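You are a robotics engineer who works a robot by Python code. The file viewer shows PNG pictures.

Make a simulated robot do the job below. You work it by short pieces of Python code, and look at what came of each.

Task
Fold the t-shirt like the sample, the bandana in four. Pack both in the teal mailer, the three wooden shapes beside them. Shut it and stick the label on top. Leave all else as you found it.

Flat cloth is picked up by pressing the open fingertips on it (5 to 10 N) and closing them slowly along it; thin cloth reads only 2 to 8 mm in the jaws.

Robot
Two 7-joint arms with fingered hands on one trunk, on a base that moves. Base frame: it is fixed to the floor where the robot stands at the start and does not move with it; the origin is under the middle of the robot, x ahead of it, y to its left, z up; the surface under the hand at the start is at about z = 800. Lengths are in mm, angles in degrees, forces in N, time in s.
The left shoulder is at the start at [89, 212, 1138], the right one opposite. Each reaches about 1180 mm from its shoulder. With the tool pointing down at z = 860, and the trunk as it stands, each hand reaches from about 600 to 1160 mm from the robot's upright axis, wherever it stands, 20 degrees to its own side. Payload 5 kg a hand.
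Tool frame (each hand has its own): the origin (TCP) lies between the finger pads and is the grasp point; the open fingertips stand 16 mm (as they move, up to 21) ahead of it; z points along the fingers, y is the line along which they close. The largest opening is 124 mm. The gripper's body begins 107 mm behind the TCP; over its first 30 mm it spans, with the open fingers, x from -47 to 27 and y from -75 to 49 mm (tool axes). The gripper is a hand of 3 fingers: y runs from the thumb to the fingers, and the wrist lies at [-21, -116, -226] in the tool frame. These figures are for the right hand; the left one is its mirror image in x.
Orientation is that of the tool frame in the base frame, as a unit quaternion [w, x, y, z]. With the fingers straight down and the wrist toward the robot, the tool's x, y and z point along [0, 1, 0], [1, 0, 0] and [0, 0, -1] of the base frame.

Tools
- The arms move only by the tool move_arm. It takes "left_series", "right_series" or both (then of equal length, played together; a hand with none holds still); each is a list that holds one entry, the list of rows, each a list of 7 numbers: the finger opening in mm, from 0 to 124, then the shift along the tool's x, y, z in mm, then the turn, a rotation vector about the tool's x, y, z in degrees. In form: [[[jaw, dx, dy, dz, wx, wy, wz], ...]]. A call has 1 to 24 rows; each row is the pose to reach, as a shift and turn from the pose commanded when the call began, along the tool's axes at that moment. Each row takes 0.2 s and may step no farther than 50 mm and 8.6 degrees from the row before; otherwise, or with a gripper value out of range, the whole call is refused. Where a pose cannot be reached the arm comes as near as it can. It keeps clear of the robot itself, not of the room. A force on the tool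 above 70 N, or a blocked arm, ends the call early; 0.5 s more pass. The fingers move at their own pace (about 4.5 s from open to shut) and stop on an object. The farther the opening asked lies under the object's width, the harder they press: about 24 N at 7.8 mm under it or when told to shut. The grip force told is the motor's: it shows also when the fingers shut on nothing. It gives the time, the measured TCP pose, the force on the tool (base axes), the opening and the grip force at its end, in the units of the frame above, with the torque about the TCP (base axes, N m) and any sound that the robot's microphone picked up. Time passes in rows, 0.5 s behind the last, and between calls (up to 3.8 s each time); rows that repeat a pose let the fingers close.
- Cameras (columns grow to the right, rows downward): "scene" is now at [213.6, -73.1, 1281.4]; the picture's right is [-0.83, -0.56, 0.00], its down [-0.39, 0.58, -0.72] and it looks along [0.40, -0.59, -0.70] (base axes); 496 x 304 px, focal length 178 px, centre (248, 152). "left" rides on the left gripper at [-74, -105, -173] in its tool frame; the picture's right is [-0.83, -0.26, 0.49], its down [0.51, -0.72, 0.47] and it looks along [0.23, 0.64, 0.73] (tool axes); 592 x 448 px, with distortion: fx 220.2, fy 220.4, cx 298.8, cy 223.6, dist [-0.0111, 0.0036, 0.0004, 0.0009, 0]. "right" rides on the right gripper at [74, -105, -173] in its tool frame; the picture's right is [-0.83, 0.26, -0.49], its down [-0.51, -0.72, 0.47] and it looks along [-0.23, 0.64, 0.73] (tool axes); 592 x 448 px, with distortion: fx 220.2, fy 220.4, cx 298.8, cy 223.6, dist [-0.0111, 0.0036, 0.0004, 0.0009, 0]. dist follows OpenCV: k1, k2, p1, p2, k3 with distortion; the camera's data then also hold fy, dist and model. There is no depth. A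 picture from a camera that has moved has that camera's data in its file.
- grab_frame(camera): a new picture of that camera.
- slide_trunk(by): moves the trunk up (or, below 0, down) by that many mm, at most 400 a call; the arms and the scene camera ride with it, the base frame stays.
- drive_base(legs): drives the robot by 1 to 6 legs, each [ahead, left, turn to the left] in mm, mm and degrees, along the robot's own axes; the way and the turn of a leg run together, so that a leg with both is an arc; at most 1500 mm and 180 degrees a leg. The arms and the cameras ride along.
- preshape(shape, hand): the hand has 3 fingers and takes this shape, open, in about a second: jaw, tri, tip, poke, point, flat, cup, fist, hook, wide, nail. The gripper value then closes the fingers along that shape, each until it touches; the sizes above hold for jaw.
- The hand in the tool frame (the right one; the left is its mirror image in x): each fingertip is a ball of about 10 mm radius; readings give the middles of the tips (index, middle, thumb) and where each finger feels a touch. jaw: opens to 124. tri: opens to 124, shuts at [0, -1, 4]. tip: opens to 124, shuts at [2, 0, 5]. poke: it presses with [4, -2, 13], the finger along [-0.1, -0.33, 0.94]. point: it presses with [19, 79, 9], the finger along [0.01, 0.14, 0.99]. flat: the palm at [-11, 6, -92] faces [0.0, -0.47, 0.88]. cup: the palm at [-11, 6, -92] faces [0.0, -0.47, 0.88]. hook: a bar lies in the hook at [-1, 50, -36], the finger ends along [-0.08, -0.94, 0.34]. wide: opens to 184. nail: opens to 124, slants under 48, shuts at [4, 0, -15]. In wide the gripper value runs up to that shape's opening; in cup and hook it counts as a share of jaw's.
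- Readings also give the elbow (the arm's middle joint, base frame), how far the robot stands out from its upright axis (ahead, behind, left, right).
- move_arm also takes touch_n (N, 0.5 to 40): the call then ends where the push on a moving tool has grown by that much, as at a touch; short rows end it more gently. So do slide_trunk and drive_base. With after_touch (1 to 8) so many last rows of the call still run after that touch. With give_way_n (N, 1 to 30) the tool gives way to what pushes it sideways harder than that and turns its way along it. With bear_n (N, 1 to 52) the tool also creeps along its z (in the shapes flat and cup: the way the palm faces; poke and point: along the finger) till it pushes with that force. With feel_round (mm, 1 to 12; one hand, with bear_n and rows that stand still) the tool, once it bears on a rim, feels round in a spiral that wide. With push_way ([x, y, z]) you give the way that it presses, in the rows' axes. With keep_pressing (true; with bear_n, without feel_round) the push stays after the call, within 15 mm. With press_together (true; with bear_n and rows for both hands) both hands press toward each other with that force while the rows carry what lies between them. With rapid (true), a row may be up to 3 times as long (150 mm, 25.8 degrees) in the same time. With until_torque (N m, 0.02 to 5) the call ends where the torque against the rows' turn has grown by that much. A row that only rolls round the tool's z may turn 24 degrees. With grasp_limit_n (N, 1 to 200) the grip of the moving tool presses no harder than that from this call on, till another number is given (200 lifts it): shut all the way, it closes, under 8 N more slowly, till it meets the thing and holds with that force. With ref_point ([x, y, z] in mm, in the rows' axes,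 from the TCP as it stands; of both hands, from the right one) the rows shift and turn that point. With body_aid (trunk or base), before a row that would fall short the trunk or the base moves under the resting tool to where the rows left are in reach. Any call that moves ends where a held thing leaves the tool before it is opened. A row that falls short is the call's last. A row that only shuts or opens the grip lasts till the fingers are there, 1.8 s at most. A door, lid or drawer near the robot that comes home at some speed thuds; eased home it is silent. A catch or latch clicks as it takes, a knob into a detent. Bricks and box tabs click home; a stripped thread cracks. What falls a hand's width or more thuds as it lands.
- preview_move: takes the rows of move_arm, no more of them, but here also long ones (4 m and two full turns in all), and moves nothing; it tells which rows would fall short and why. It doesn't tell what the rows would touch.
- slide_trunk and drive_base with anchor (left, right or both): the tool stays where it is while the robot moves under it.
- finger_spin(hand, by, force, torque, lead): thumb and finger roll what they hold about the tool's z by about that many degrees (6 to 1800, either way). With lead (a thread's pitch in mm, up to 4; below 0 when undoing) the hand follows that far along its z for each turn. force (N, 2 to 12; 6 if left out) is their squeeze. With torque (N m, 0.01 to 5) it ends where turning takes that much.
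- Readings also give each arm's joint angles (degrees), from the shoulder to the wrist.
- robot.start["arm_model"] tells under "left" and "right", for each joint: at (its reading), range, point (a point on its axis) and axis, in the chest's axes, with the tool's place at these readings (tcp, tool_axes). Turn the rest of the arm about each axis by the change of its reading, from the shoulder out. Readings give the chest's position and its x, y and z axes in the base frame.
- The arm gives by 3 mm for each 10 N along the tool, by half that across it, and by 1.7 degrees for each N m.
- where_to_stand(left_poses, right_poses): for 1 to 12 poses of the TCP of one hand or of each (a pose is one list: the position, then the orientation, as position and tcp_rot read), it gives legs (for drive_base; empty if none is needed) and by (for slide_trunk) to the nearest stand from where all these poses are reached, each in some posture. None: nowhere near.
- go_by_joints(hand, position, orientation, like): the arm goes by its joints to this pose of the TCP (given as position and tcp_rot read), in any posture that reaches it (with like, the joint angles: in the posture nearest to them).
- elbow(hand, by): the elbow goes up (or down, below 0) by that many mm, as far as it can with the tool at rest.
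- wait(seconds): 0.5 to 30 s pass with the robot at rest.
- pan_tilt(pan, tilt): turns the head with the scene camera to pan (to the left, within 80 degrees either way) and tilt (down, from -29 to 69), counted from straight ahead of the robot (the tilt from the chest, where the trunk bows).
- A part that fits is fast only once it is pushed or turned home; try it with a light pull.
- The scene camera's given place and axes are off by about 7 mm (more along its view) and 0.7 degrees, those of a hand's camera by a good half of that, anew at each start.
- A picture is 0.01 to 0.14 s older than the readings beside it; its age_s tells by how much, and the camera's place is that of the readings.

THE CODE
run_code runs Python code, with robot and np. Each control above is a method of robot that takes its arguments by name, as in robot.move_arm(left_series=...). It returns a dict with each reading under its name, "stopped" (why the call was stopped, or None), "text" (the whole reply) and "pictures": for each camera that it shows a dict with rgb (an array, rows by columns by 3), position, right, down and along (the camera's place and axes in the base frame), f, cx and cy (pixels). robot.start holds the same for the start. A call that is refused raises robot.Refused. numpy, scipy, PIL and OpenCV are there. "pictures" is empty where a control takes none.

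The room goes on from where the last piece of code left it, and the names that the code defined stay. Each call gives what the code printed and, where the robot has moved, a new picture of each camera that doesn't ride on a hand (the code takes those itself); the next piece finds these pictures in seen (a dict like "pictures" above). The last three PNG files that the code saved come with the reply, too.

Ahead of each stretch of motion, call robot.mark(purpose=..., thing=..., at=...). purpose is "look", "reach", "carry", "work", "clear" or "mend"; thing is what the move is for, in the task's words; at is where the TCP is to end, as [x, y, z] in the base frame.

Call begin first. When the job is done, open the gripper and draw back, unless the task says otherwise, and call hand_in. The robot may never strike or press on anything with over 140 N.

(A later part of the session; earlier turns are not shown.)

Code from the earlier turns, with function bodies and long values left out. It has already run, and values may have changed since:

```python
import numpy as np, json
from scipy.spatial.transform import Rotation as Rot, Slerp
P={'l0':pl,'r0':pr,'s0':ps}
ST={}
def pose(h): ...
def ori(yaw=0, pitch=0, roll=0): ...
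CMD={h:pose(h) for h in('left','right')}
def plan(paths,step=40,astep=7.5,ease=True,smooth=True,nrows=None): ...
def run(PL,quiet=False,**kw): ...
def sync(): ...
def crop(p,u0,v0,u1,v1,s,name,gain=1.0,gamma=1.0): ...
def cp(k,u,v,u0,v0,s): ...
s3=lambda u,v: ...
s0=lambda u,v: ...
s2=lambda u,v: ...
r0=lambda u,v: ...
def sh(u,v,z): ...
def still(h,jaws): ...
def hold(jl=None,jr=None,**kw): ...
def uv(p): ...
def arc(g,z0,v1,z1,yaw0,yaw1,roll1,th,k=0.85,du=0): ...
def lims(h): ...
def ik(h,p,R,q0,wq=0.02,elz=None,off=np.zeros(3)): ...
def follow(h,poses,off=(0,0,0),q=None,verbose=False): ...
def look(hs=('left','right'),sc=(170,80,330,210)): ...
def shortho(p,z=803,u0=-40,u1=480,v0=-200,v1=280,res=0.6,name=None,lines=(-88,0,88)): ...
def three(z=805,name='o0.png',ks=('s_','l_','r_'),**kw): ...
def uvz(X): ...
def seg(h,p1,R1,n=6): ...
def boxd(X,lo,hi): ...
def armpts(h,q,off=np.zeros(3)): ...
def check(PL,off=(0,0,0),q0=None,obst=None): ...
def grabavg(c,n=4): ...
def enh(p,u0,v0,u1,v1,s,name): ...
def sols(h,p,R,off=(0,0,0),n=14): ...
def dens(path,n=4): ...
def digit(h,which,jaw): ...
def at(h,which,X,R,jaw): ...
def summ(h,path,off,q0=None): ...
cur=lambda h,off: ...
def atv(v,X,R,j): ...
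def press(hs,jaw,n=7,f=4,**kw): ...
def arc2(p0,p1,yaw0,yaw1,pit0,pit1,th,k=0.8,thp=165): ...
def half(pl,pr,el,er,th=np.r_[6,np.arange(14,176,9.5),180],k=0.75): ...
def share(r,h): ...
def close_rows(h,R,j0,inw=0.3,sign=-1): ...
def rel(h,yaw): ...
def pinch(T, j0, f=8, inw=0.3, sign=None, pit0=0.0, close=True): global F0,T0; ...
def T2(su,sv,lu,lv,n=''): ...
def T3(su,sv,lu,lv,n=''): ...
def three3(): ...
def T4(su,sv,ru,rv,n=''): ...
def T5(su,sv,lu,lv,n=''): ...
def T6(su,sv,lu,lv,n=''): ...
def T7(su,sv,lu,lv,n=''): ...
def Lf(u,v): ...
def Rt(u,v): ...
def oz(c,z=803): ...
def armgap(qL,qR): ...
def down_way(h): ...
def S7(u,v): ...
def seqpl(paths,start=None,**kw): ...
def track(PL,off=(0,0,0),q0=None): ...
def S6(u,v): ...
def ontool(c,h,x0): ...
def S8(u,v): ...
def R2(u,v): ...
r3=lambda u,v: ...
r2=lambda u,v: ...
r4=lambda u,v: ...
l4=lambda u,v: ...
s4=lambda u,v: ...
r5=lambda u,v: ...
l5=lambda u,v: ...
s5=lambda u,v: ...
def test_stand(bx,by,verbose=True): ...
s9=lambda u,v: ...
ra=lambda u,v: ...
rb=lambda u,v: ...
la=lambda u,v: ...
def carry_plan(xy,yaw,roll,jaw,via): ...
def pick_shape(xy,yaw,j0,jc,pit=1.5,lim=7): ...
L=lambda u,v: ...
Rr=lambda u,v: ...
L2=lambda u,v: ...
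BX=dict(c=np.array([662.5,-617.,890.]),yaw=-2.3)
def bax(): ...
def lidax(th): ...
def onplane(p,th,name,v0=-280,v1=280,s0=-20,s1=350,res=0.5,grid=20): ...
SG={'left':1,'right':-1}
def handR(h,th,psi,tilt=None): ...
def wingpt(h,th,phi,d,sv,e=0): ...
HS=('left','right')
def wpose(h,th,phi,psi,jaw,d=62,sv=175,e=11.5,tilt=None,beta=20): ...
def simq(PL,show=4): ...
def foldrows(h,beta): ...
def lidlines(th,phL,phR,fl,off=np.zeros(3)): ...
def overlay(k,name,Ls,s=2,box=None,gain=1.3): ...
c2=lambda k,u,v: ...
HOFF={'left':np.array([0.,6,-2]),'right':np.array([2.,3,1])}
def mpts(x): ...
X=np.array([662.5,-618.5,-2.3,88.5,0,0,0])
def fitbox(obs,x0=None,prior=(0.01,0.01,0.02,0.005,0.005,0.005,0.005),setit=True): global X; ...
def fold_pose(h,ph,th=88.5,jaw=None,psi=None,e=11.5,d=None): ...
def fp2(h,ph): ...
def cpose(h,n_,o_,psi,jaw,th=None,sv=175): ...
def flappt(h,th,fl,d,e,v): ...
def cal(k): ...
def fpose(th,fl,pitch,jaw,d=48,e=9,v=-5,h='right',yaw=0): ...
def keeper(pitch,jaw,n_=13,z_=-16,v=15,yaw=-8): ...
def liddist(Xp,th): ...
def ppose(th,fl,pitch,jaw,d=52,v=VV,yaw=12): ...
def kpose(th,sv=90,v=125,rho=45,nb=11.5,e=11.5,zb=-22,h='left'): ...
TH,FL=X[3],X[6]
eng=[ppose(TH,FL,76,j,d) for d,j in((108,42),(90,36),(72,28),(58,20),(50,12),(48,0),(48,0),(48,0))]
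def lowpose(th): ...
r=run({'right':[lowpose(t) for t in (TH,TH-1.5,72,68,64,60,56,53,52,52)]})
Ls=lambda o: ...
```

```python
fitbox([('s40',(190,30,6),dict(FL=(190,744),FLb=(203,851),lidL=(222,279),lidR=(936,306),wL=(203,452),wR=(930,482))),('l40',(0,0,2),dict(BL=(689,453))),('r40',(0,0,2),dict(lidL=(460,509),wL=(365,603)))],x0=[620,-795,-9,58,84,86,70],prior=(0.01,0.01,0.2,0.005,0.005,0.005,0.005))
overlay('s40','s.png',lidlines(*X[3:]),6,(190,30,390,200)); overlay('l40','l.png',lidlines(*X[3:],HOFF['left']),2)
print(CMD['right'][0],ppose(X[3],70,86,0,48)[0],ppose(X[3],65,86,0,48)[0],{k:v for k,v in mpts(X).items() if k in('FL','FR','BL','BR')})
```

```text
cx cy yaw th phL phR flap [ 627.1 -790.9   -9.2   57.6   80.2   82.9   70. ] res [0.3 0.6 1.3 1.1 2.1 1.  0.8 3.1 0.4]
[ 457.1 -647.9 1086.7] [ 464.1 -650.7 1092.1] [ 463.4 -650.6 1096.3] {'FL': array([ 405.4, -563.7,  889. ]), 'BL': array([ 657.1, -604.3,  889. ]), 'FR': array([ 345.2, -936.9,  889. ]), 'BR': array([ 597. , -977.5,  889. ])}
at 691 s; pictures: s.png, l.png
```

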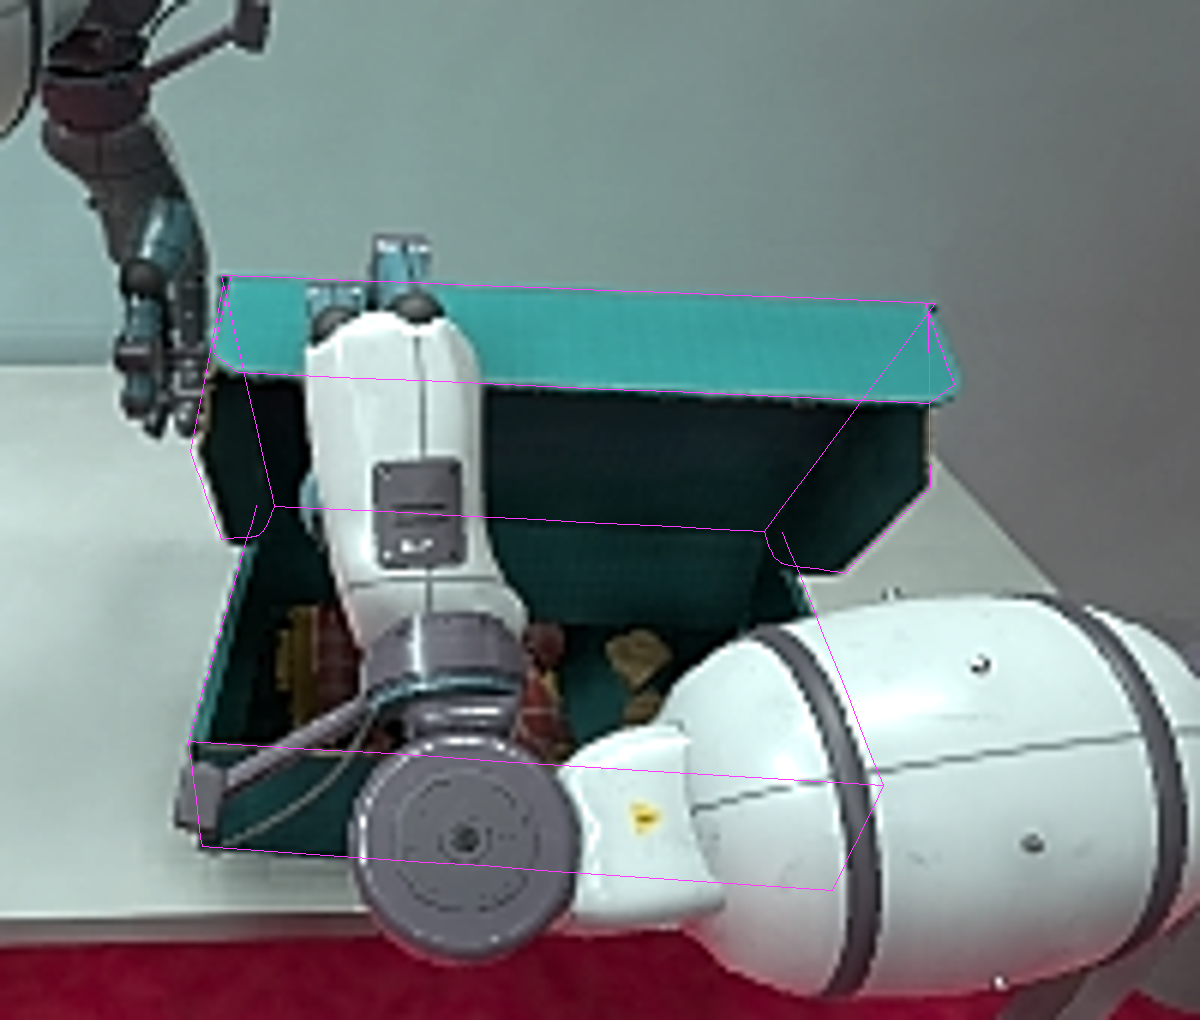

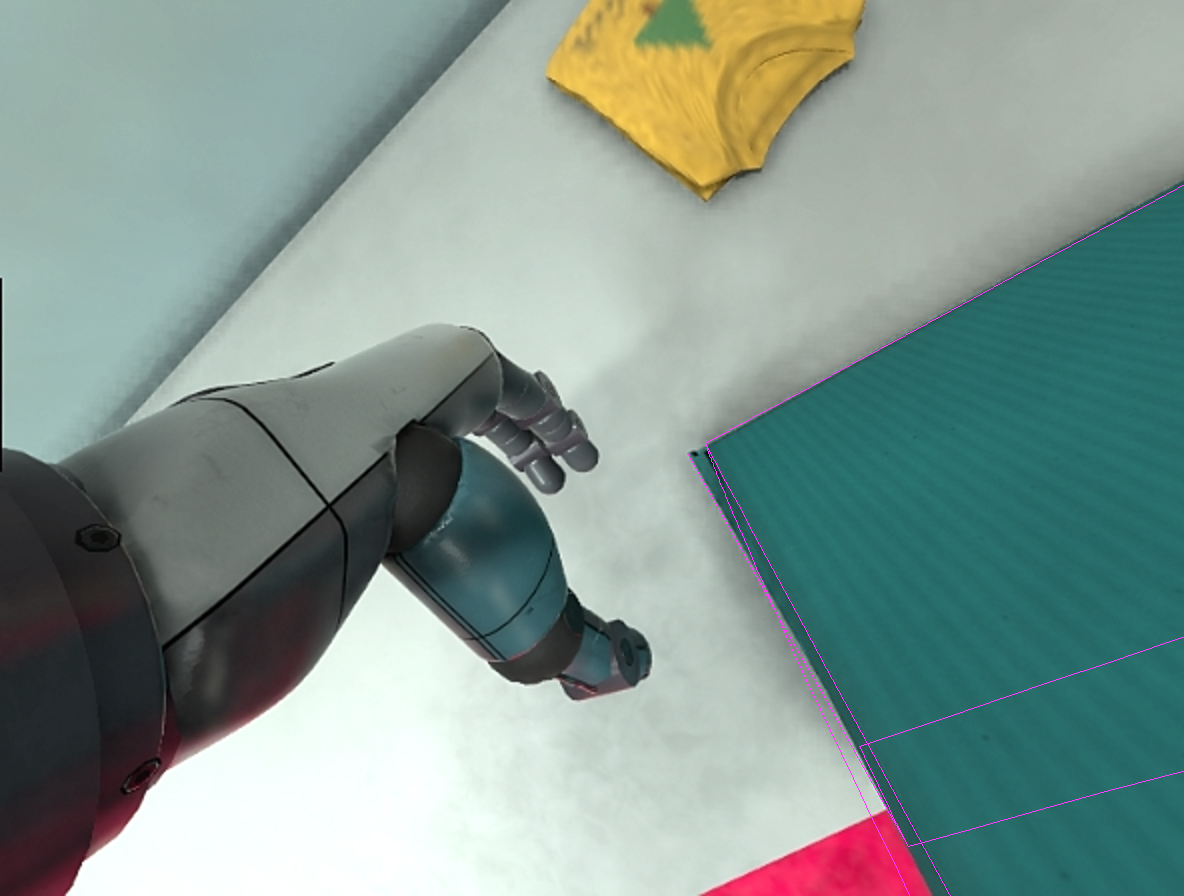

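```python
def handpts(h,p,R,j):
    s=1 if h=='right' else -1; w=j/2
    L=[([0,-w-10.7,2.5],10),([8.5*s,w+9.3,4.5],10),([-15.5*s,w+9.5,5],10),([0,-w*0.75-27,-18],13),([0,-w*0.5-36,-56],20),([0,-w*0.3-36,-92],22),
       ([8.5*s,w*0.9+20,-37],12),([-17*s,w*0.9+20,-37],12),([8.5*s,w*0.45+36,-90],15),([-20*s,w*0.45+36,-90],15),([-10*s,-30,-130],42),([74*s,-105,-173],22)]
    return np.array([p+R.apply(v) for v,_ in L]),np.array([r_ for _,r_ in L],float)
def boxclear(Xp,th,fl):
    f,l,u=bax(); s,_,n=lidax(th); d=Xp-BX['c']
    a=np.radians(fl); w=np.cos(a)*s-np.sin(a)*n; m=np.cos(a)*n+np.sin(a)*s; d2=d-250*s
    db=boxd(np.stack([d@f,d@l,d@u],-1),[-255,-189,-90],[2,189,0])
    dl=boxd(np.stack([d@s,d@l,d@n],-1),[0,-179,-2],[250,179,2])
    dw=boxd(np.stack([d@s,np.abs(d@l),d@n],-1),[60,174,-80],[235,188,0])
    df=boxd(np.stack([d2@w,d2@l,d2@m],-1),[0,-171,-2],[78,171,2])
    return np.stack([db,dl,dw,df],-1)
def clear(PL,ths,fls):
    for h in PL:
        n=len(PL[h]); T=np.broadcast_to(ths,n); Fl=np.broadcast_to(fls,n); q=np.array(ST[h+'_joint angles']); out=[]; lo,hi=lims(h); m=99; w=0; tb=999; st=0
        for (p,R,j),th,fl in zip(PL[h],T,Fl):
            q2,e1,e2=ik(h,np.array(p),R,q); st=max(st,np.abs(q2-q).max()); q=q2; w=max(w,e1); m=min(m,np.min(np.minimum(q-lo,hi-q)))
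            A_,ra_=armpts(h,q); H_,rh=handpts(h,np.array(p),R,j); Xs=np.r_[A_[:10],H_]; rr=np.r_[ra_[:10],rh]
            out.append(round((boxclear(Xs,th,fl)-rr[:,None]).min())); tb=min(tb,(boxd(Xs,[335,-1240,0],[1140,460,800])-rr).min())
        print(h,'box',out,'table',round(tb),'ikerr',round(w,1),'margin',round(m),'maxstep',round(st),'q',q)
def spose(h,gap,jaw=42,c=None,yaw=None,back=135,z=864):
    sv=dict(BX)
    if c is not None: BX['c']=np.array(c,float); BX['yaw']=yaw
    f,l,u=bax(); R=handR(h,90,84)*Rot.from_euler('y',SG[h]*30,degrees=True)
    out=at(h,'index',BX['c']+HOFF[h]-(back-30)*f+SG[h]*(199+gap)*l+(z-890)*u,R,jaw); BX.update(sv); return out
up=[ppose(th,fl,pi,0,48) for th,fl,pi in [(57,66,86),(60,60,84),(64,56,82),(68,54,80),(72,53,78),(74.5,53,76),(75,53,76)]]
rel=[ppose(75,53,76,14,48),ppose(75,53,76,30,56),ppose(75,53,76,42,80),ppose(75,53,76,42,112)]
sR=spose('right',25); sL=spose('left',25); print(sR[0],sL[0])
sl=Slerp([0,1],Rot.concatenate([rel[-1][1],sR[1]])); sl2=Slerp([0,1],Rot.concatenate([CMD['left'][1],sL[1]]))
PLs=seqpl({'right':[([440,-760,1160],sl(0.2),42),([395,-960,1080],sl(0.6),42),([440,-1020,930],sl(0.95),42),sR],'left':[([625,-505,955],sl2(0.35),70),([565,-510,900],sl2(0.85),48),sL]},start={'right':rel[-1]},step=42,astep=8)
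print(len(PLs['left']))
clear({'right':up+rel+PLs['right'],'left':PLs['left']},75,53)
```

```text
[ 458.4 -992.2  860.1] [ 529.2 -537.3  857.1]
16
right box [59, 41, 20, 2, -10, -4, -3, 4, 12, 18, 31, 34, 31, 27, 24, 23, 26, 35, 28, 30, 37, 47, 54, 57, 50, 30, 21] table 34 ikerr 0.0 margin 2 maxstep 33 q [ 97.9  82.9 -84.5 105.5 140.2 -10.5   8.4]
left box [42, 44, 53, 65, 75, 74, 73, 72, 71, 70, 69, 67, 63, 53, 38, 30] table 31 ikerr 0.0 margin 28 maxstep 7 q [ 99.9  53.7 -80.5  99.4  96.  -17.5  47.7]
at 691 s; pictures: none, as the robot has not moved
```

```python
def spose(h,gap,jaw=42,c=None,yaw=None,back=135,z=868,beta=42):
    sv=dict(BX)
    if c is not None: BX['c']=np.array(c,float); BX['yaw']=yaw
    f,l,u=bax(); R=handR(h,90,83)*Rot.from_euler('y',SG[h]*beta,degrees=True)
    out=at(h,'index',BX['c']+HOFF[h]-(back-30)*f+SG[h]*(199+gap)*l+(z-890)*u,R,jaw); BX.update(sv); return out
sR=spose('right',25); sL=spose('left',25)
sl2=Slerp([0,1],Rot.concatenate([CMD['left'][1],sL[1]]))
PLs=seqpl({'right':[([455,-760,1150],ori(15,55,5),42),([420,-930,1080],ori(15,30,20),42),([435,-1015,960],ori(-5,8,38),42),sR],'left':[([625,-505,955],sl2(0.35),70),([565,-510,900],sl2(0.85),48),sL]},start={'right':rel[-1]},step=42,astep=8)
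print(len(PLs['left']))
CT,YT=[661,-620,890],-2.0
mv={h:[spose(h,-1,42,(1-t)*BX['c']+t*np.array(CT),(1-t)*BX['yaw']+t*YT) for t in np.linspace(0,1,8)] for h in HS}
clear({'right':up+rel+PLs['right'],'left':PLs['left']},75,53)
Q=simq({'right':up+rel+PLs['right']+mv['right'],'left':PLs['left']+mv['left']},4)
```

```text
16
right box [59, 41, 20, 2, -10, -4, -3, 4, 12, 18, 31, 32, 24, 15, 5, 0, 10, 14, 15, 3, 11, 22, 39, 47, 44, 28, 21] table 41 ikerr 0.0 margin 8 maxstep 23 q [ 126.    82.8 -109.6  109.3   87.4  -16.    58.2]
left box [41, 41, 48, 58, 68, 75, 74, 73, 72, 71, 70, 66, 61, 50, 37, 30] table 38 ikerr 0.0 margin 28 maxstep 6 q [106.4  53.3 -84.1 102.7  73.7 -26.9  66.9]
right max step [ 2.8  7.2  2.6  4.3 22.5 12.2 20.2]
    0 [ 113.5   40.6 -100.   128.4  -49.   -93.1   97.3] [  188.9 -1111.4  1062.8]
    4 [118.9  42.6 -95.4 126.2 -35.6 -84.7  98.2] [  184.6 -1124.6  1102.6]
    8 [121.4  42.8 -93.4 123.4 -28.  -80.4  97.6] [  185.  -1125.5  1120.5]
    12 [123.9  46.7 -91.4 133.  -20.8 -82.   94. ] [  164.2 -1150.5  1137.8]
    16 [133.2  73.5 -92.  133.7  15.8 -39.9  86.9] [  -21.4 -1276.4  1163.9]
    20 [138.9  87.  -97.8 121.6  87.9 -27.1  26.9] [ -129.9 -1304.2  1147.9]
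    24 [ 132.7   87.4 -103.7  111.2  100.3  -28.9   33.3] [ -132.2 -1304.7  1137.4]
    28 [ 125.    81.  -108.7  110.8   76.7  -16.2   69.7] [  -81.  -1295.4  1127.9]
    32 [ 122.6   72.  -105.8  109.7   66.1  -17.6   81.9] [   -9.3 -1272.2  1123.8]
    35 [ 121.1   64.8 -103.7  107.4   62.3  -18.9   86.6] [   44.8 -1245.7  1117.9]
left max step [2.8 4.4 1.3 5.8 6.4 5.4 6.1]
    0 [130.7  13.  -94.5  43.3  95.8 -89.   22.5] [ 277.4 -330.4 1192.6]
    4 [128.3  27.7 -90.1  62.6  96.8 -77.1  32.1] [ 244.7 -212.4 1172.8]
    8 [123.6  38.4 -86.8  77.4  95.7 -63.   40.4] [ 203.  -134.7 1138.9]
    12 [115.5  48.7 -84.7  92.2  90.5 -43.2  50.1] [ 145.2  -68.1 1092. ]
    16 [106.4  53.3 -84.1 102.7  73.7 -26.9  66.9] [ 106.8  -41.6 1047.5]
    20 [105.7  57.1 -83.5 103.8  73.2 -26.4  67.9] [  81.8  -21.4 1051.6]
    24 [105.3  63.8 -83.3 102.4  82.1 -24.5  59. ] [  37.3    9.3 1064.3]
    24 [105.3  63.8 -83.3 102.4  82.1 -24.5  59. ] [  37.3    9.3 1064.3]
at 691 s; pictures: none, as the robot has not moved
```

```python
PLs=seqpl({'right':[([458,-760,1205],ori(12,58,5),42),([425,-960,1170],ori(12,32,20),42),([425,-1030,990],ori(-5,8,38),42),sR],'left':[([625,-505,955],sl2(0.35),70),([565,-510,900],sl2(0.85),48),sL]},start={'right':rel[-1]},step=45,astep=8)
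print(len(PLs['left']))
clear({'right':up+rel+PLs['right'],'left':PLs['left']},75,53)
robot.mark(purpose='mend',thing='teal mailer (lid)',at=[float(v) for v in rel[-1][0]])
r=run({'right':up+rel})
P['s41']=grabavg('scene',4); P['r41']=grabavg('right',3); P['l41']=grabavg('left',3)
overlay('s41','s.png',lidlines(75,84,84,53),6,(190,30,390,200)); overlay('r41','r.png',lidlines(75,84,84,53,HOFF['right']),2)
```

```text
17
right box [59, 41, 20, 2, -10, -4, -3, 4, 12, 18, 31, 31, 34, 39, 43, 45, 39, 29, 18, 19, 39, 38, 51, 60, 62, 53, 30, 21] table 41 ikerr 0.0 margin 9 maxstep 22 q [ 123.8   82.8 -107.3  109.3   87.2  -16.3   58.2]
left box [41, 41, 46, 56, 65, 72, 74, 73, 72, 71, 71, 69, 65, 61, 51, 37, 30] table 38 ikerr 0.0 margin 28 maxstep 6 q [106.5  53.3 -84.2 102.7  73.7 -26.9  67. ]
t 694.8 stopped: None
  right [476.1, -653.0, 1176.4] F [0.4, -1.1, 2.1] open 41.4 grip 0.0 J [123.2, 42.9, -92.5, 131.2, -25.1, -87.1, 93.3] elb [185.0, -1126.1, 1133.9]
  > right joints allow a turn about the tool's z of: [120.0, -90.0]
  > stops so far: 1
at 695 s; pictures: scene, s.png, r.png
```

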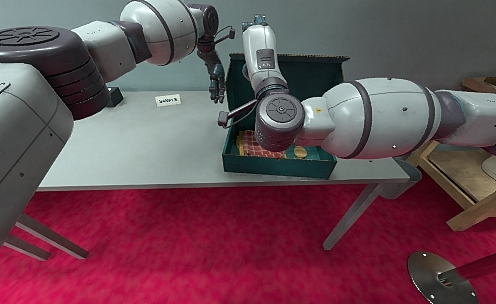

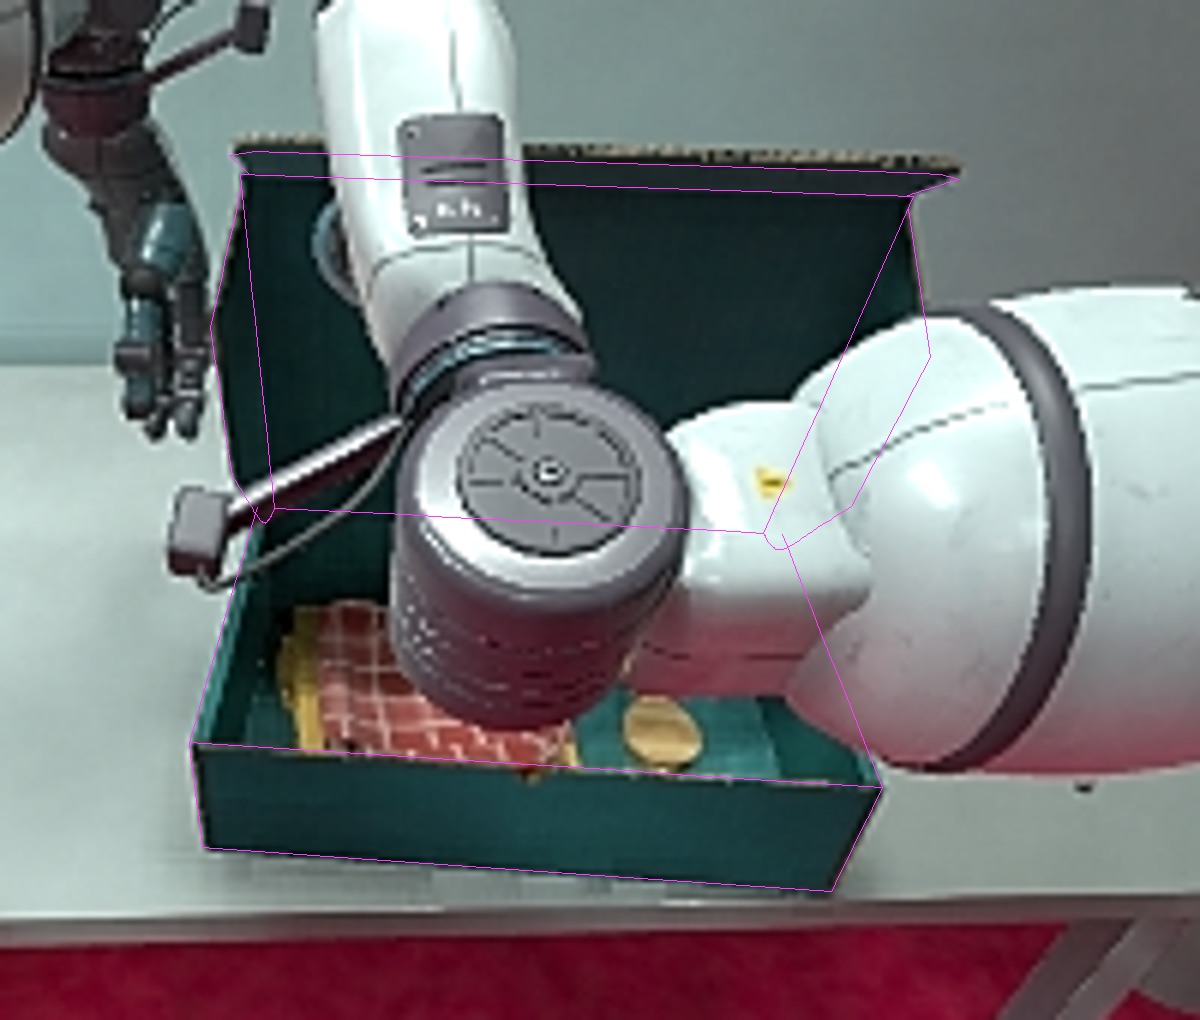

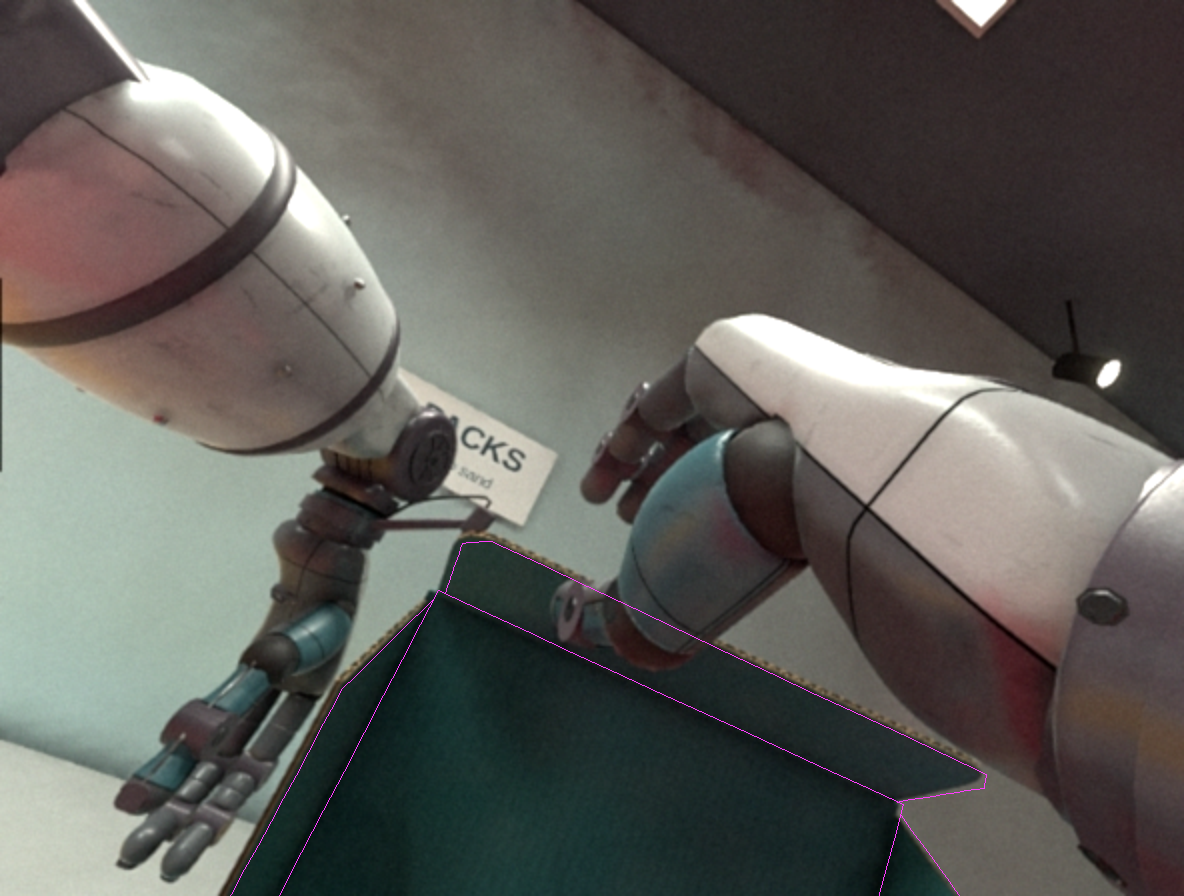

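```python
robot.mark(purpose='mend',thing='teal mailer',at=[float(v) for v in spose('right',0)[0]])
r=run(PLs,grasp_limit_n=200)
Fb={h:np.array(r[h+'_wrist_force']) for h in HS}
P['s42']=grabavg('scene',4); P['r42']=grabavg('right',3); P['l42']=grabavg('left',3)
overlay('s42','s.png',lidlines(76,84,84,53),5,(170,30,410,210)); overlay('r42','r.png',lidlines(76,84,84,53,HOFF['right']),2); overlay('l42','l.png',lidlines(76,84,84,53,HOFF['left']),2)
```

```text
t 698.8 stopped: None
  right [456.5, -993.9, 867.2] F [0.0, 0.3, 1.8] open 42.3 grip 0.0 J [128.2, 82.9, -111.9, 109.5, 87.0, -15.9, 58.8] elb [-97.0, -1298.9, 1130.9]
  left [528.9, -537.2, 863.1] F [-0.2, 0.0, -0.6] open 42.6 grip 0.1 J [107.8, 53.3, -86.0, 102.7, 74.0, -26.0, 67.2] elb [108.0, -41.1, 1053.9]
  > left joints allow a turn about the tool's z of: [10.0, -150.0]
  > right joints allow a turn about the tool's z of: [170.0, 0.0]
  > stops so far: 1
at 699 s; pictures: scene, s.png, r.png, l.png
```

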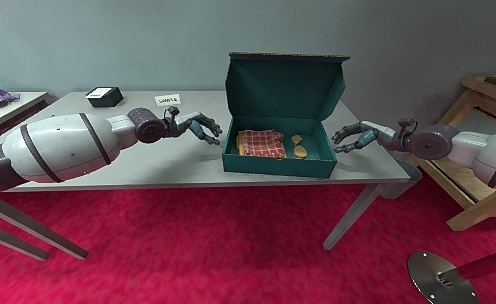

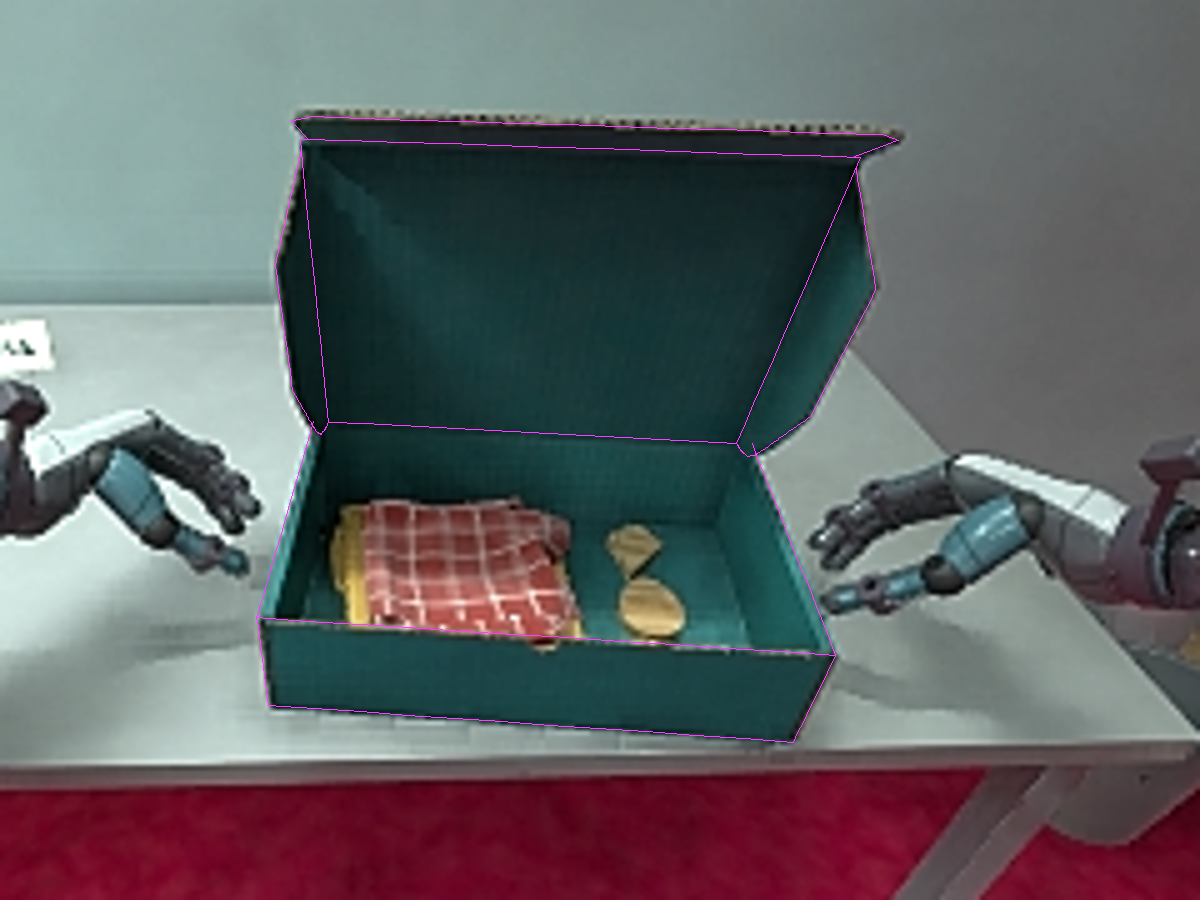

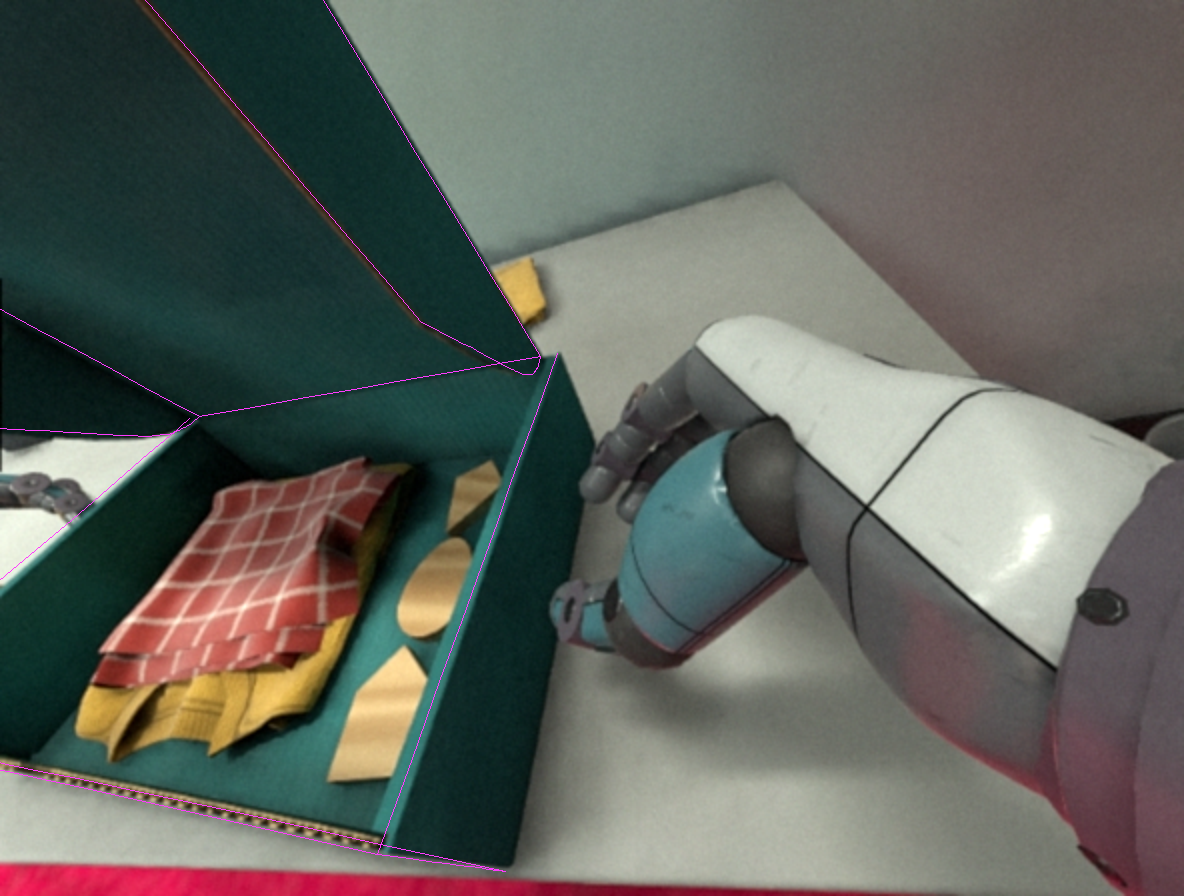

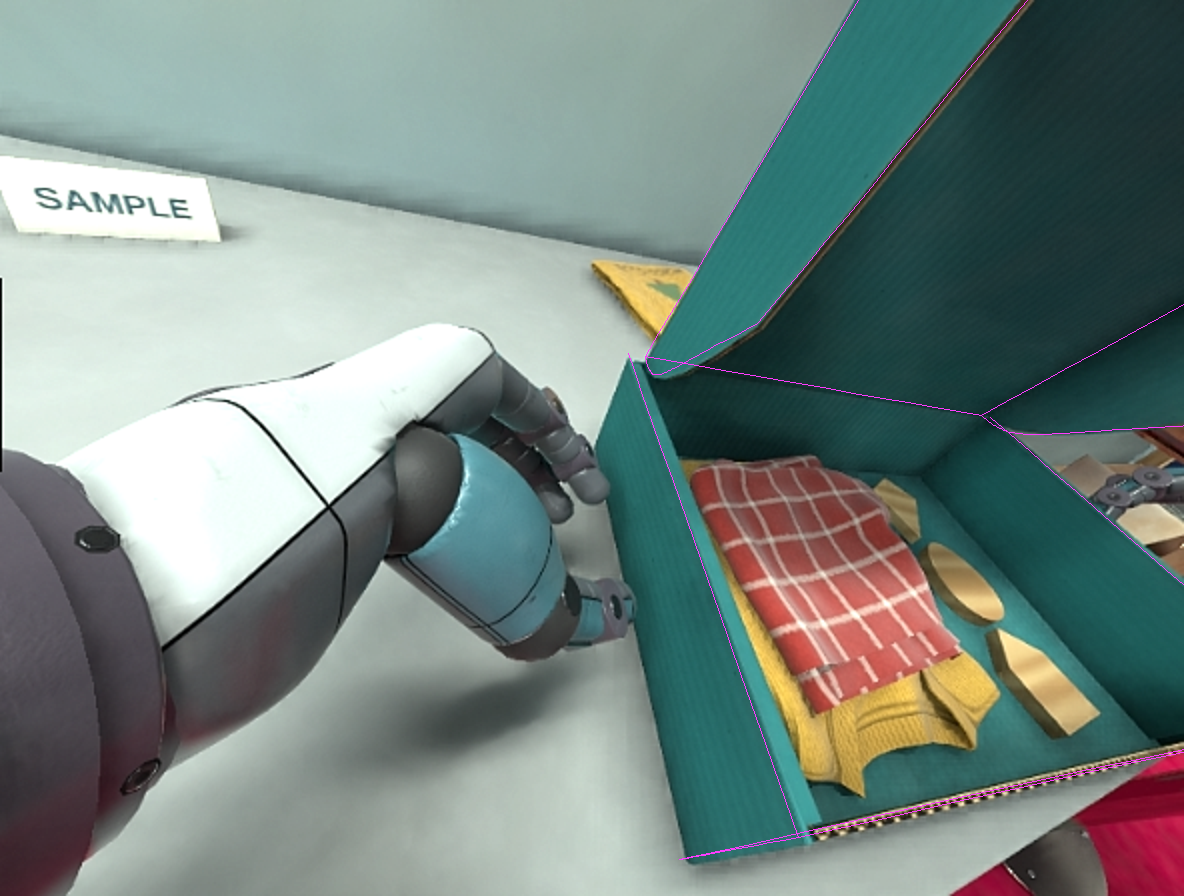

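```python
r=run({h:[spose(h,g) for g in (19,13,8,4,1,-2,-5,-8)] for h in HS},touch_n=5)
print(r.get('left_touch'),r.get('right_touch'))
f,l,u=bax()
gap={h:float((pose(h)[0]-spose(h,0)[0])@(SG[h]*l)) for h in HS}; print(gap)
if r['stopped']:
    for h in HS: CMD[h]=(pose(h)[0],spose(h,0)[1])
    ts=np.r_[0,0.03,0.09,0.18,0.28,0.38,0.48,0.58,0.68,0.78,0.87,0.94,0.98,1,1]
    c0,y0=BX['c'].copy(),BX['yaw']
    mv={h:[spose(h,gap[h]-1.5,42,(1-t)*c0+t*np.array(CT),(1-t)*y0+t*YT) for t in ts] for h in HS}
    r=run(mv); print(r.get('left_touch'),r.get('right_touch'))
    BX['c']=np.array(CT,float); BX['yaw']=YT
P['s43']=grabavg('scene',5); P['r43']=grabavg('right',3); P['l43']=grabavg('left',3)
overlay('s43','s.png',lidlines(76,84,84,53),5,(120,10,350,185)); overlay('r43','r.png',lidlines(76,84,84,53,HOFF['right']),2); overlay('l43','l.png',lidlines(76,84,84,53,HOFF['left']),2)
```

```text
t 700.9 stopped: stopped in row 8 (right hand): the force on the tool changed by as much as was asked; the commanded pose now lies on the row's line, as far along as the tool got
  left [524.8, -560.7, 863.2] F [0.6, 2.3, -0.3] open 42.8 grip 0.0 J [106.8, 51.6, -84.7, 103.6, 69.1, -27.5, 72.0] elb [117.9, -50.9, 1046.1]
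  right [460.5, -969.7, 867.4] F [0.2, -2.5, 1.5] open 43.1 grip 0.0 J [127.0, 81.3, -110.7, 110.9, 77.7, -16.2, 68.7] elb [-83.1, -1296.0, 1131.1]
  > left_touch: [-, -, [-4.4, -35.3, 16.8]]
  > right_touch: [-, -, [3.4, -36.4, 15.9]]
  > left joints allow a turn about the tool's z of: [10.0, -170.0]
  > right joints allow a turn about the tool's z of: [170.0, 0.0]
  > stops so far: 1
  > stopped in row 8 (right hand): the force on the tool changed by as much as was asked; the commanded pose now lies on the row's line, as far along as the tool got
[None, None, [-4.4, -35.3, 16.8]] [None, None, [3.4, -36.4, 15.9]]
{'left': 0.9218807119725407, 'right': 2.177060045580177}
t 704.4 stopped: None
  left [531.9, -404.8, 862.6] F [0.6, 6.2, -1.0] open 42.3 grip 0.0 J [105.8, 63.8, -84.2, 102.0, 83.5, -24.1, 57.4] elb [37.9, 9.3, 1068.2]
  right [520.3, -818.8, 864.4] F [-0.8, -5.7, 0.8] open 42.6 grip 0.0 J [122.4, 64.7, -105.7, 107.0, 63.3, -18.1, 85.7] elb [46.4, -1245.1, 1124.1]
  > left_touch: [-, -, [-5.0, -37.5, 16.5]]
  > right_touch: [-, -, [4.9, -36.2, 16.0]]
  > left joints allow a turn about the tool's z of: [0.0, -170.0]
  > right joints allow a turn about the tool's z of: [170.0, -10.0]
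  > stops so far: 1
[None, None, [-5.0, -37.5, 16.5]] [None, None, [4.9, -36.2, 16.0]]
at 705 s; pictures: scene, s.png, r.png, l.png
```

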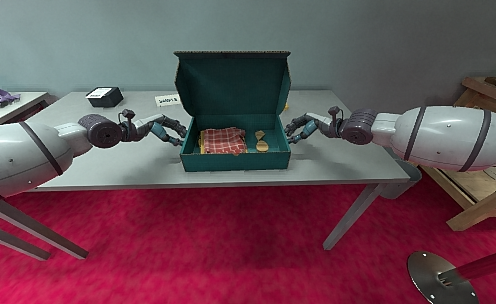

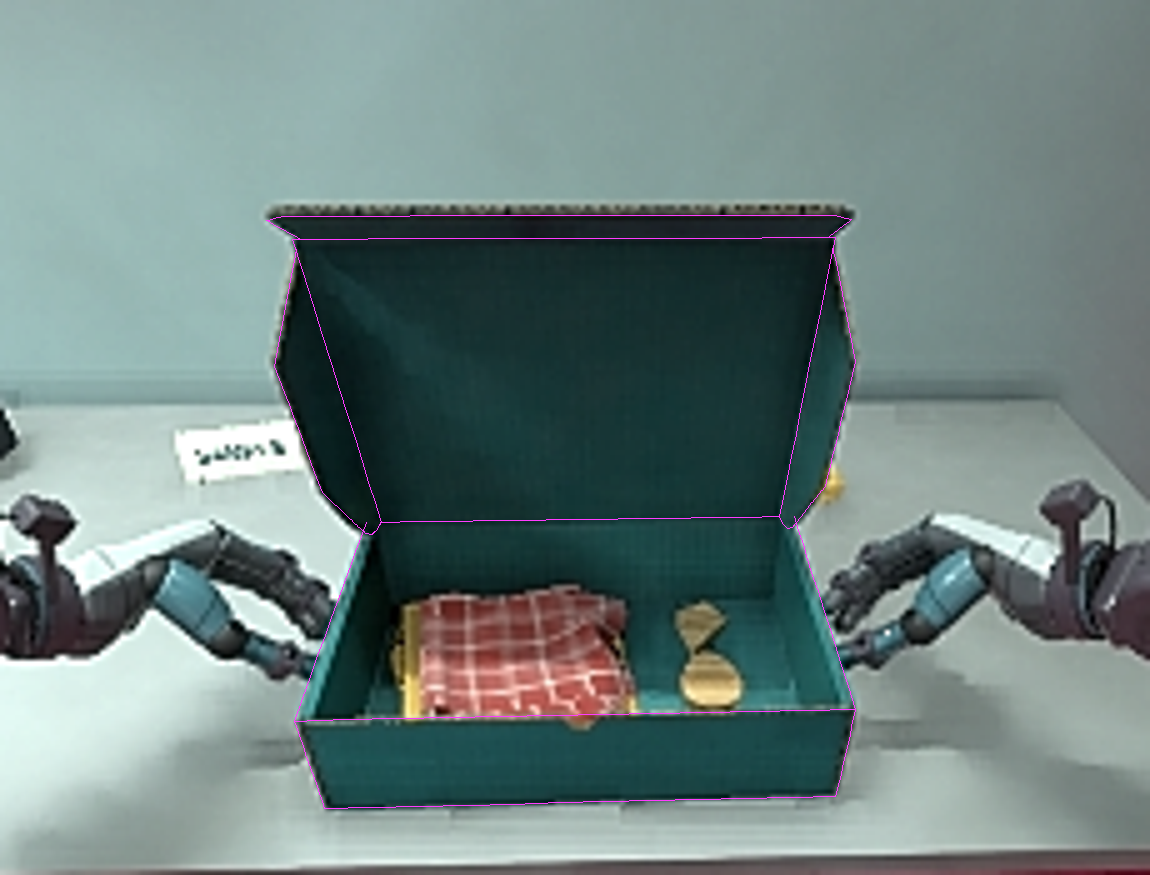

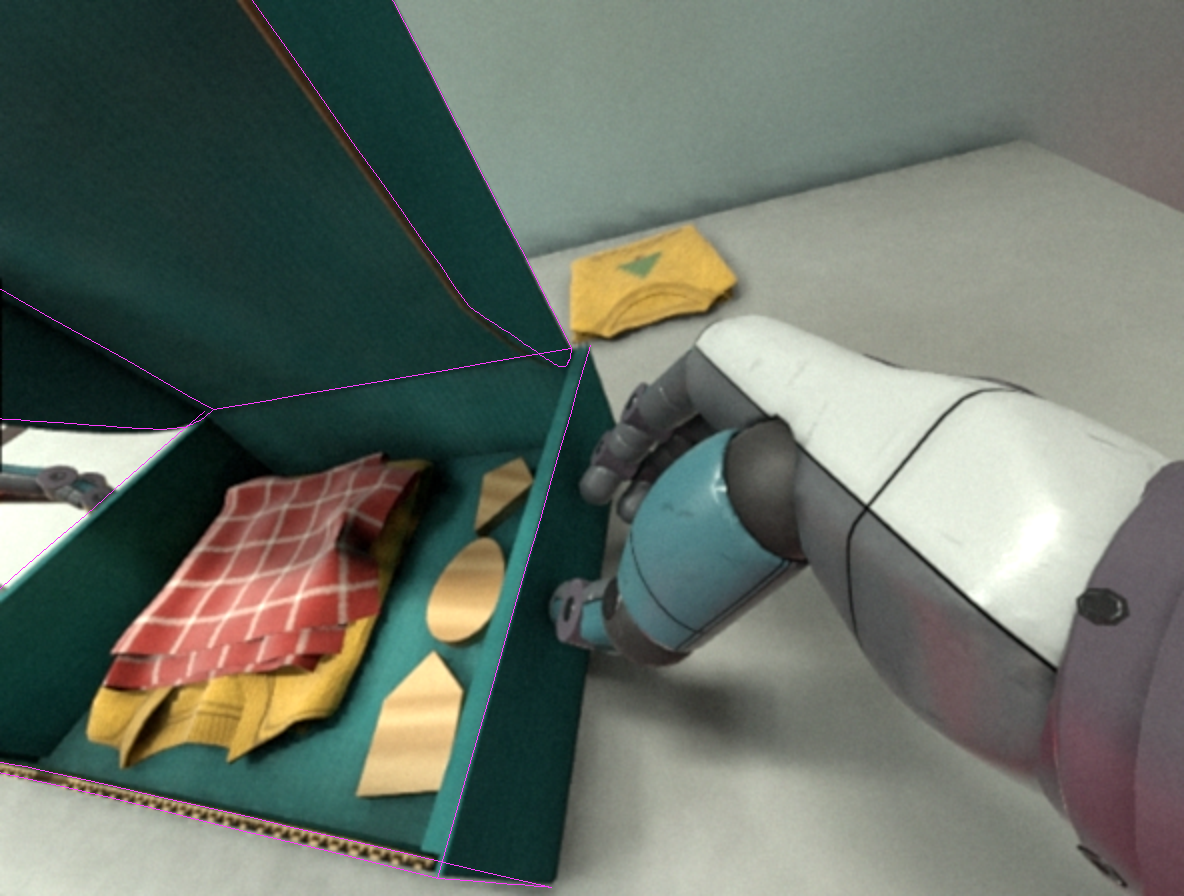

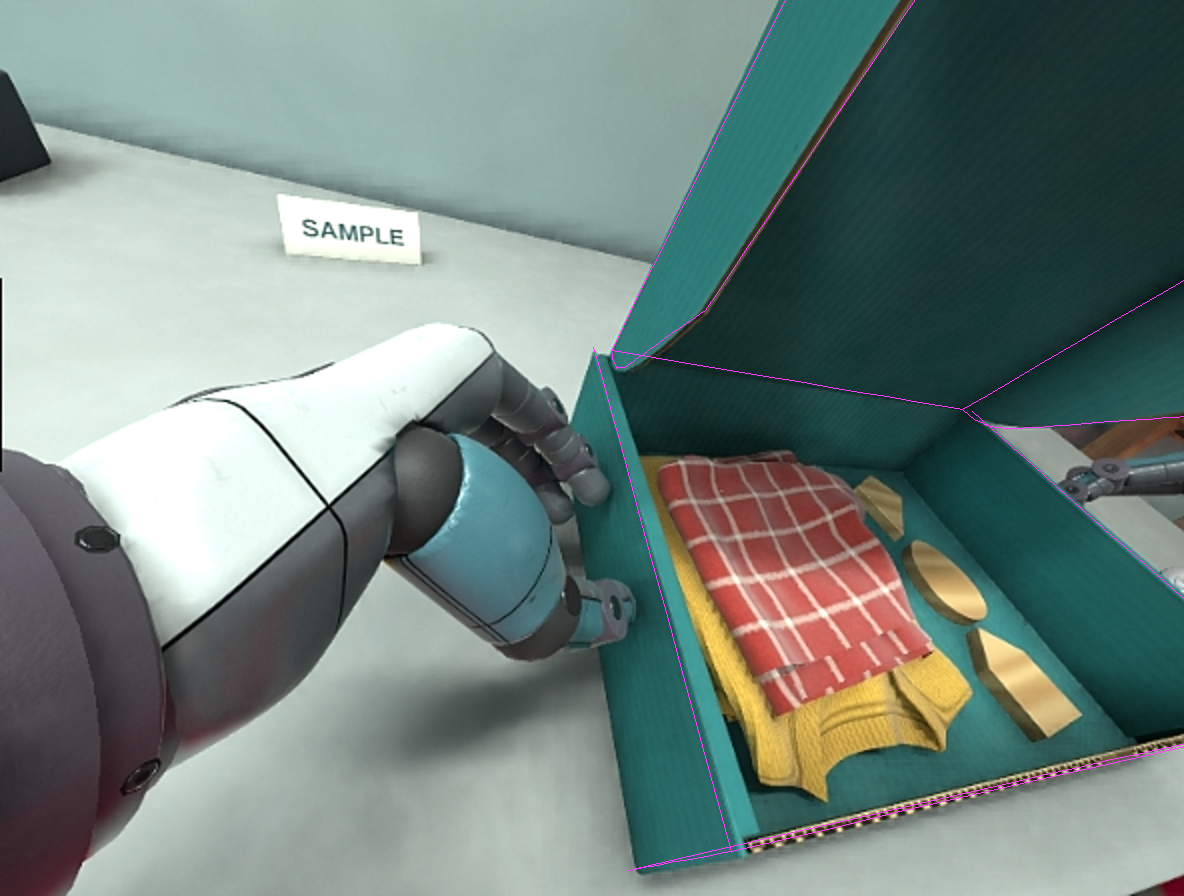

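```python
def gpose(h,th,out=0,nn=0,sv=180,psi=114,jaw=42,beta=25):
    s,l,n=lidax(th); R=handR(h,th,psi)*Rot.from_euler('y',SG[h]*beta,degrees=True)
    return at(h,'fingers',BX['c']+HOFF[h]+(176-19+out)*SG[h]*l+sv*s+(10+nn)*n,R,jaw)
sync()
for h in HS:
    p,R,j=gpose(h,76); s,l,n=lidax(76)
    for w in('thumb','index'): d=p+R.apply(digit(h,w,j))-BX['c']-HOFF[h]; print(h,w,round(d@s),round(d@n),round(SG[h]*d@l-176))
PLa=plan({h:[spose(h,16),(spose(h,40)[0]+[25,0,90],Slerp([0,1],Rot.concatenate([spose(h,0)[1],gpose(h,76)[1]]))(0.5),42),gpose(h,76,48,14),gpose(h,76,22,12)] for h in HS},step=32,astep=7)
PLb={h:[gpose(h,76,o,nn) for o,nn in((12,10),(4,7),(0,3))]+[gpose(h,t) for t in(75,71,66,61,56,52,50,50)] for h in HS}
PLc={h:[gpose(h,t) for t in(48,44,39,34,30,26,24,24)] for h in HS}
ALL={h:PLa[h]+PLb[h]+PLc[h] for h in HS}
n0=len(PLa['left']); ths=np.r_[[76]*(n0+3),[75,71,66,61,56,52,50,50],[48,44,39,34,30,26,24,24]]
clear(ALL,ths,53); Q=simq(ALL,5)
```

```text
left thumb 184 -47 7
left index 191 8 -23
right thumb 184 -47 7
right index 191 8 -23
left box [21, 32, 41, 40, 39, 37, 33, 28, 22, 11, 7, 3, -5, -9, -9, -9, -9, -9, -9, -9, -9, -9, -9, -9, -9, -9, -9, -9, -9, -9] table 38 ikerr 0.0 margin 22 maxstep 23 q [ 66.5  49.3 -28.6  95.  142.1 -45.  -65.2]
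right box [13, 23, 30, 30, 28, 25, 21, 16, 16, 12, 4, -6, -10, -10, -10, -10, -10, -10, -10, -10, -10, -10, -10, -10, -10, -10, -10, -10, -10, -10] table 41 ikerr 0.0 margin 15 maxstep 35 q [ 67.1  54.8 -34.6 100.9 148.8 -34.4 -69.7]
left max step [ 5.6  4.   8.7  6.2 19.2  5.7 23. ]
    0 [105.8  63.8 -84.2 102.   83.5 -24.1  57.4] [  38.     9.5 1068.1]
    5 [ 98.   59.1 -62.2  85.6 126.3 -43.7   6.6] [  58.4   -9.6 1036.1]
    10 [106.5  43.6 -56.7  63.2 134.7 -64.6  -6.9] [ 162.4  -95.2 1050.3]
    15 [104.8  44.8 -57.   70.2 133.8 -59.4  -4.8] [ 153.4  -87.7 1041.5]
    20 [ 89.4  52.  -46.6  87.5 136.5 -46.9 -27.3] [ 79.7 -42.6 982.4]
    25 [ 78.6  52.6 -38.5  92.8 139.4 -43.7 -44.2] [ 43.4 -37.7 940.6]
    30 [ 66.5  49.3 -28.6  95.  142.1 -45.  -65.2] [  8.9 -52.7 883.4]
    30 [ 66.5  49.3 -28.6  95.  142.1 -45.  -65.2] [  8.9 -52.7 883.4]
right max step [ 7.5  3.7 10.8  5.8 30.6  5.5 35. ]
    0 [ 122.4   64.7 -105.7  107.    63.3  -18.1   85.7] [   46.1 -1245.2  1124.3]
    5 [106.6  64.2 -76.1  92.5 129.4 -33.4   9.8] [   42.4 -1243.   1077.2]
    10 [110.1  49.9 -66.8  71.5 141.  -54.5  -5.9] [  137.8 -1171.9  1075.2]
    15 [109.4  50.5 -67.5  77.3 139.6 -49.4  -4.1] [  133.5 -1175.1  1071.3]
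    20 [ 94.2  57.8 -56.7  93.6 142.3 -36.3 -28.6] [   64.4 -1216.2  1018.4]
    25 [ 81.8  58.4 -47.   98.8 145.8 -33.  -47.3] [   30.5 -1221.2   975. ]
    30 [ 67.1  54.8 -34.6 100.9 148.8 -34.4 -69.7] [   -3.5 -1206.9   911.3]
    30 [ 67.1  54.8 -34.6 100.9 148.8 -34.4 -69.7] [   -3.5 -1206.9   911.3]
at 705 s; pictures: none, as the robot has not moved
```

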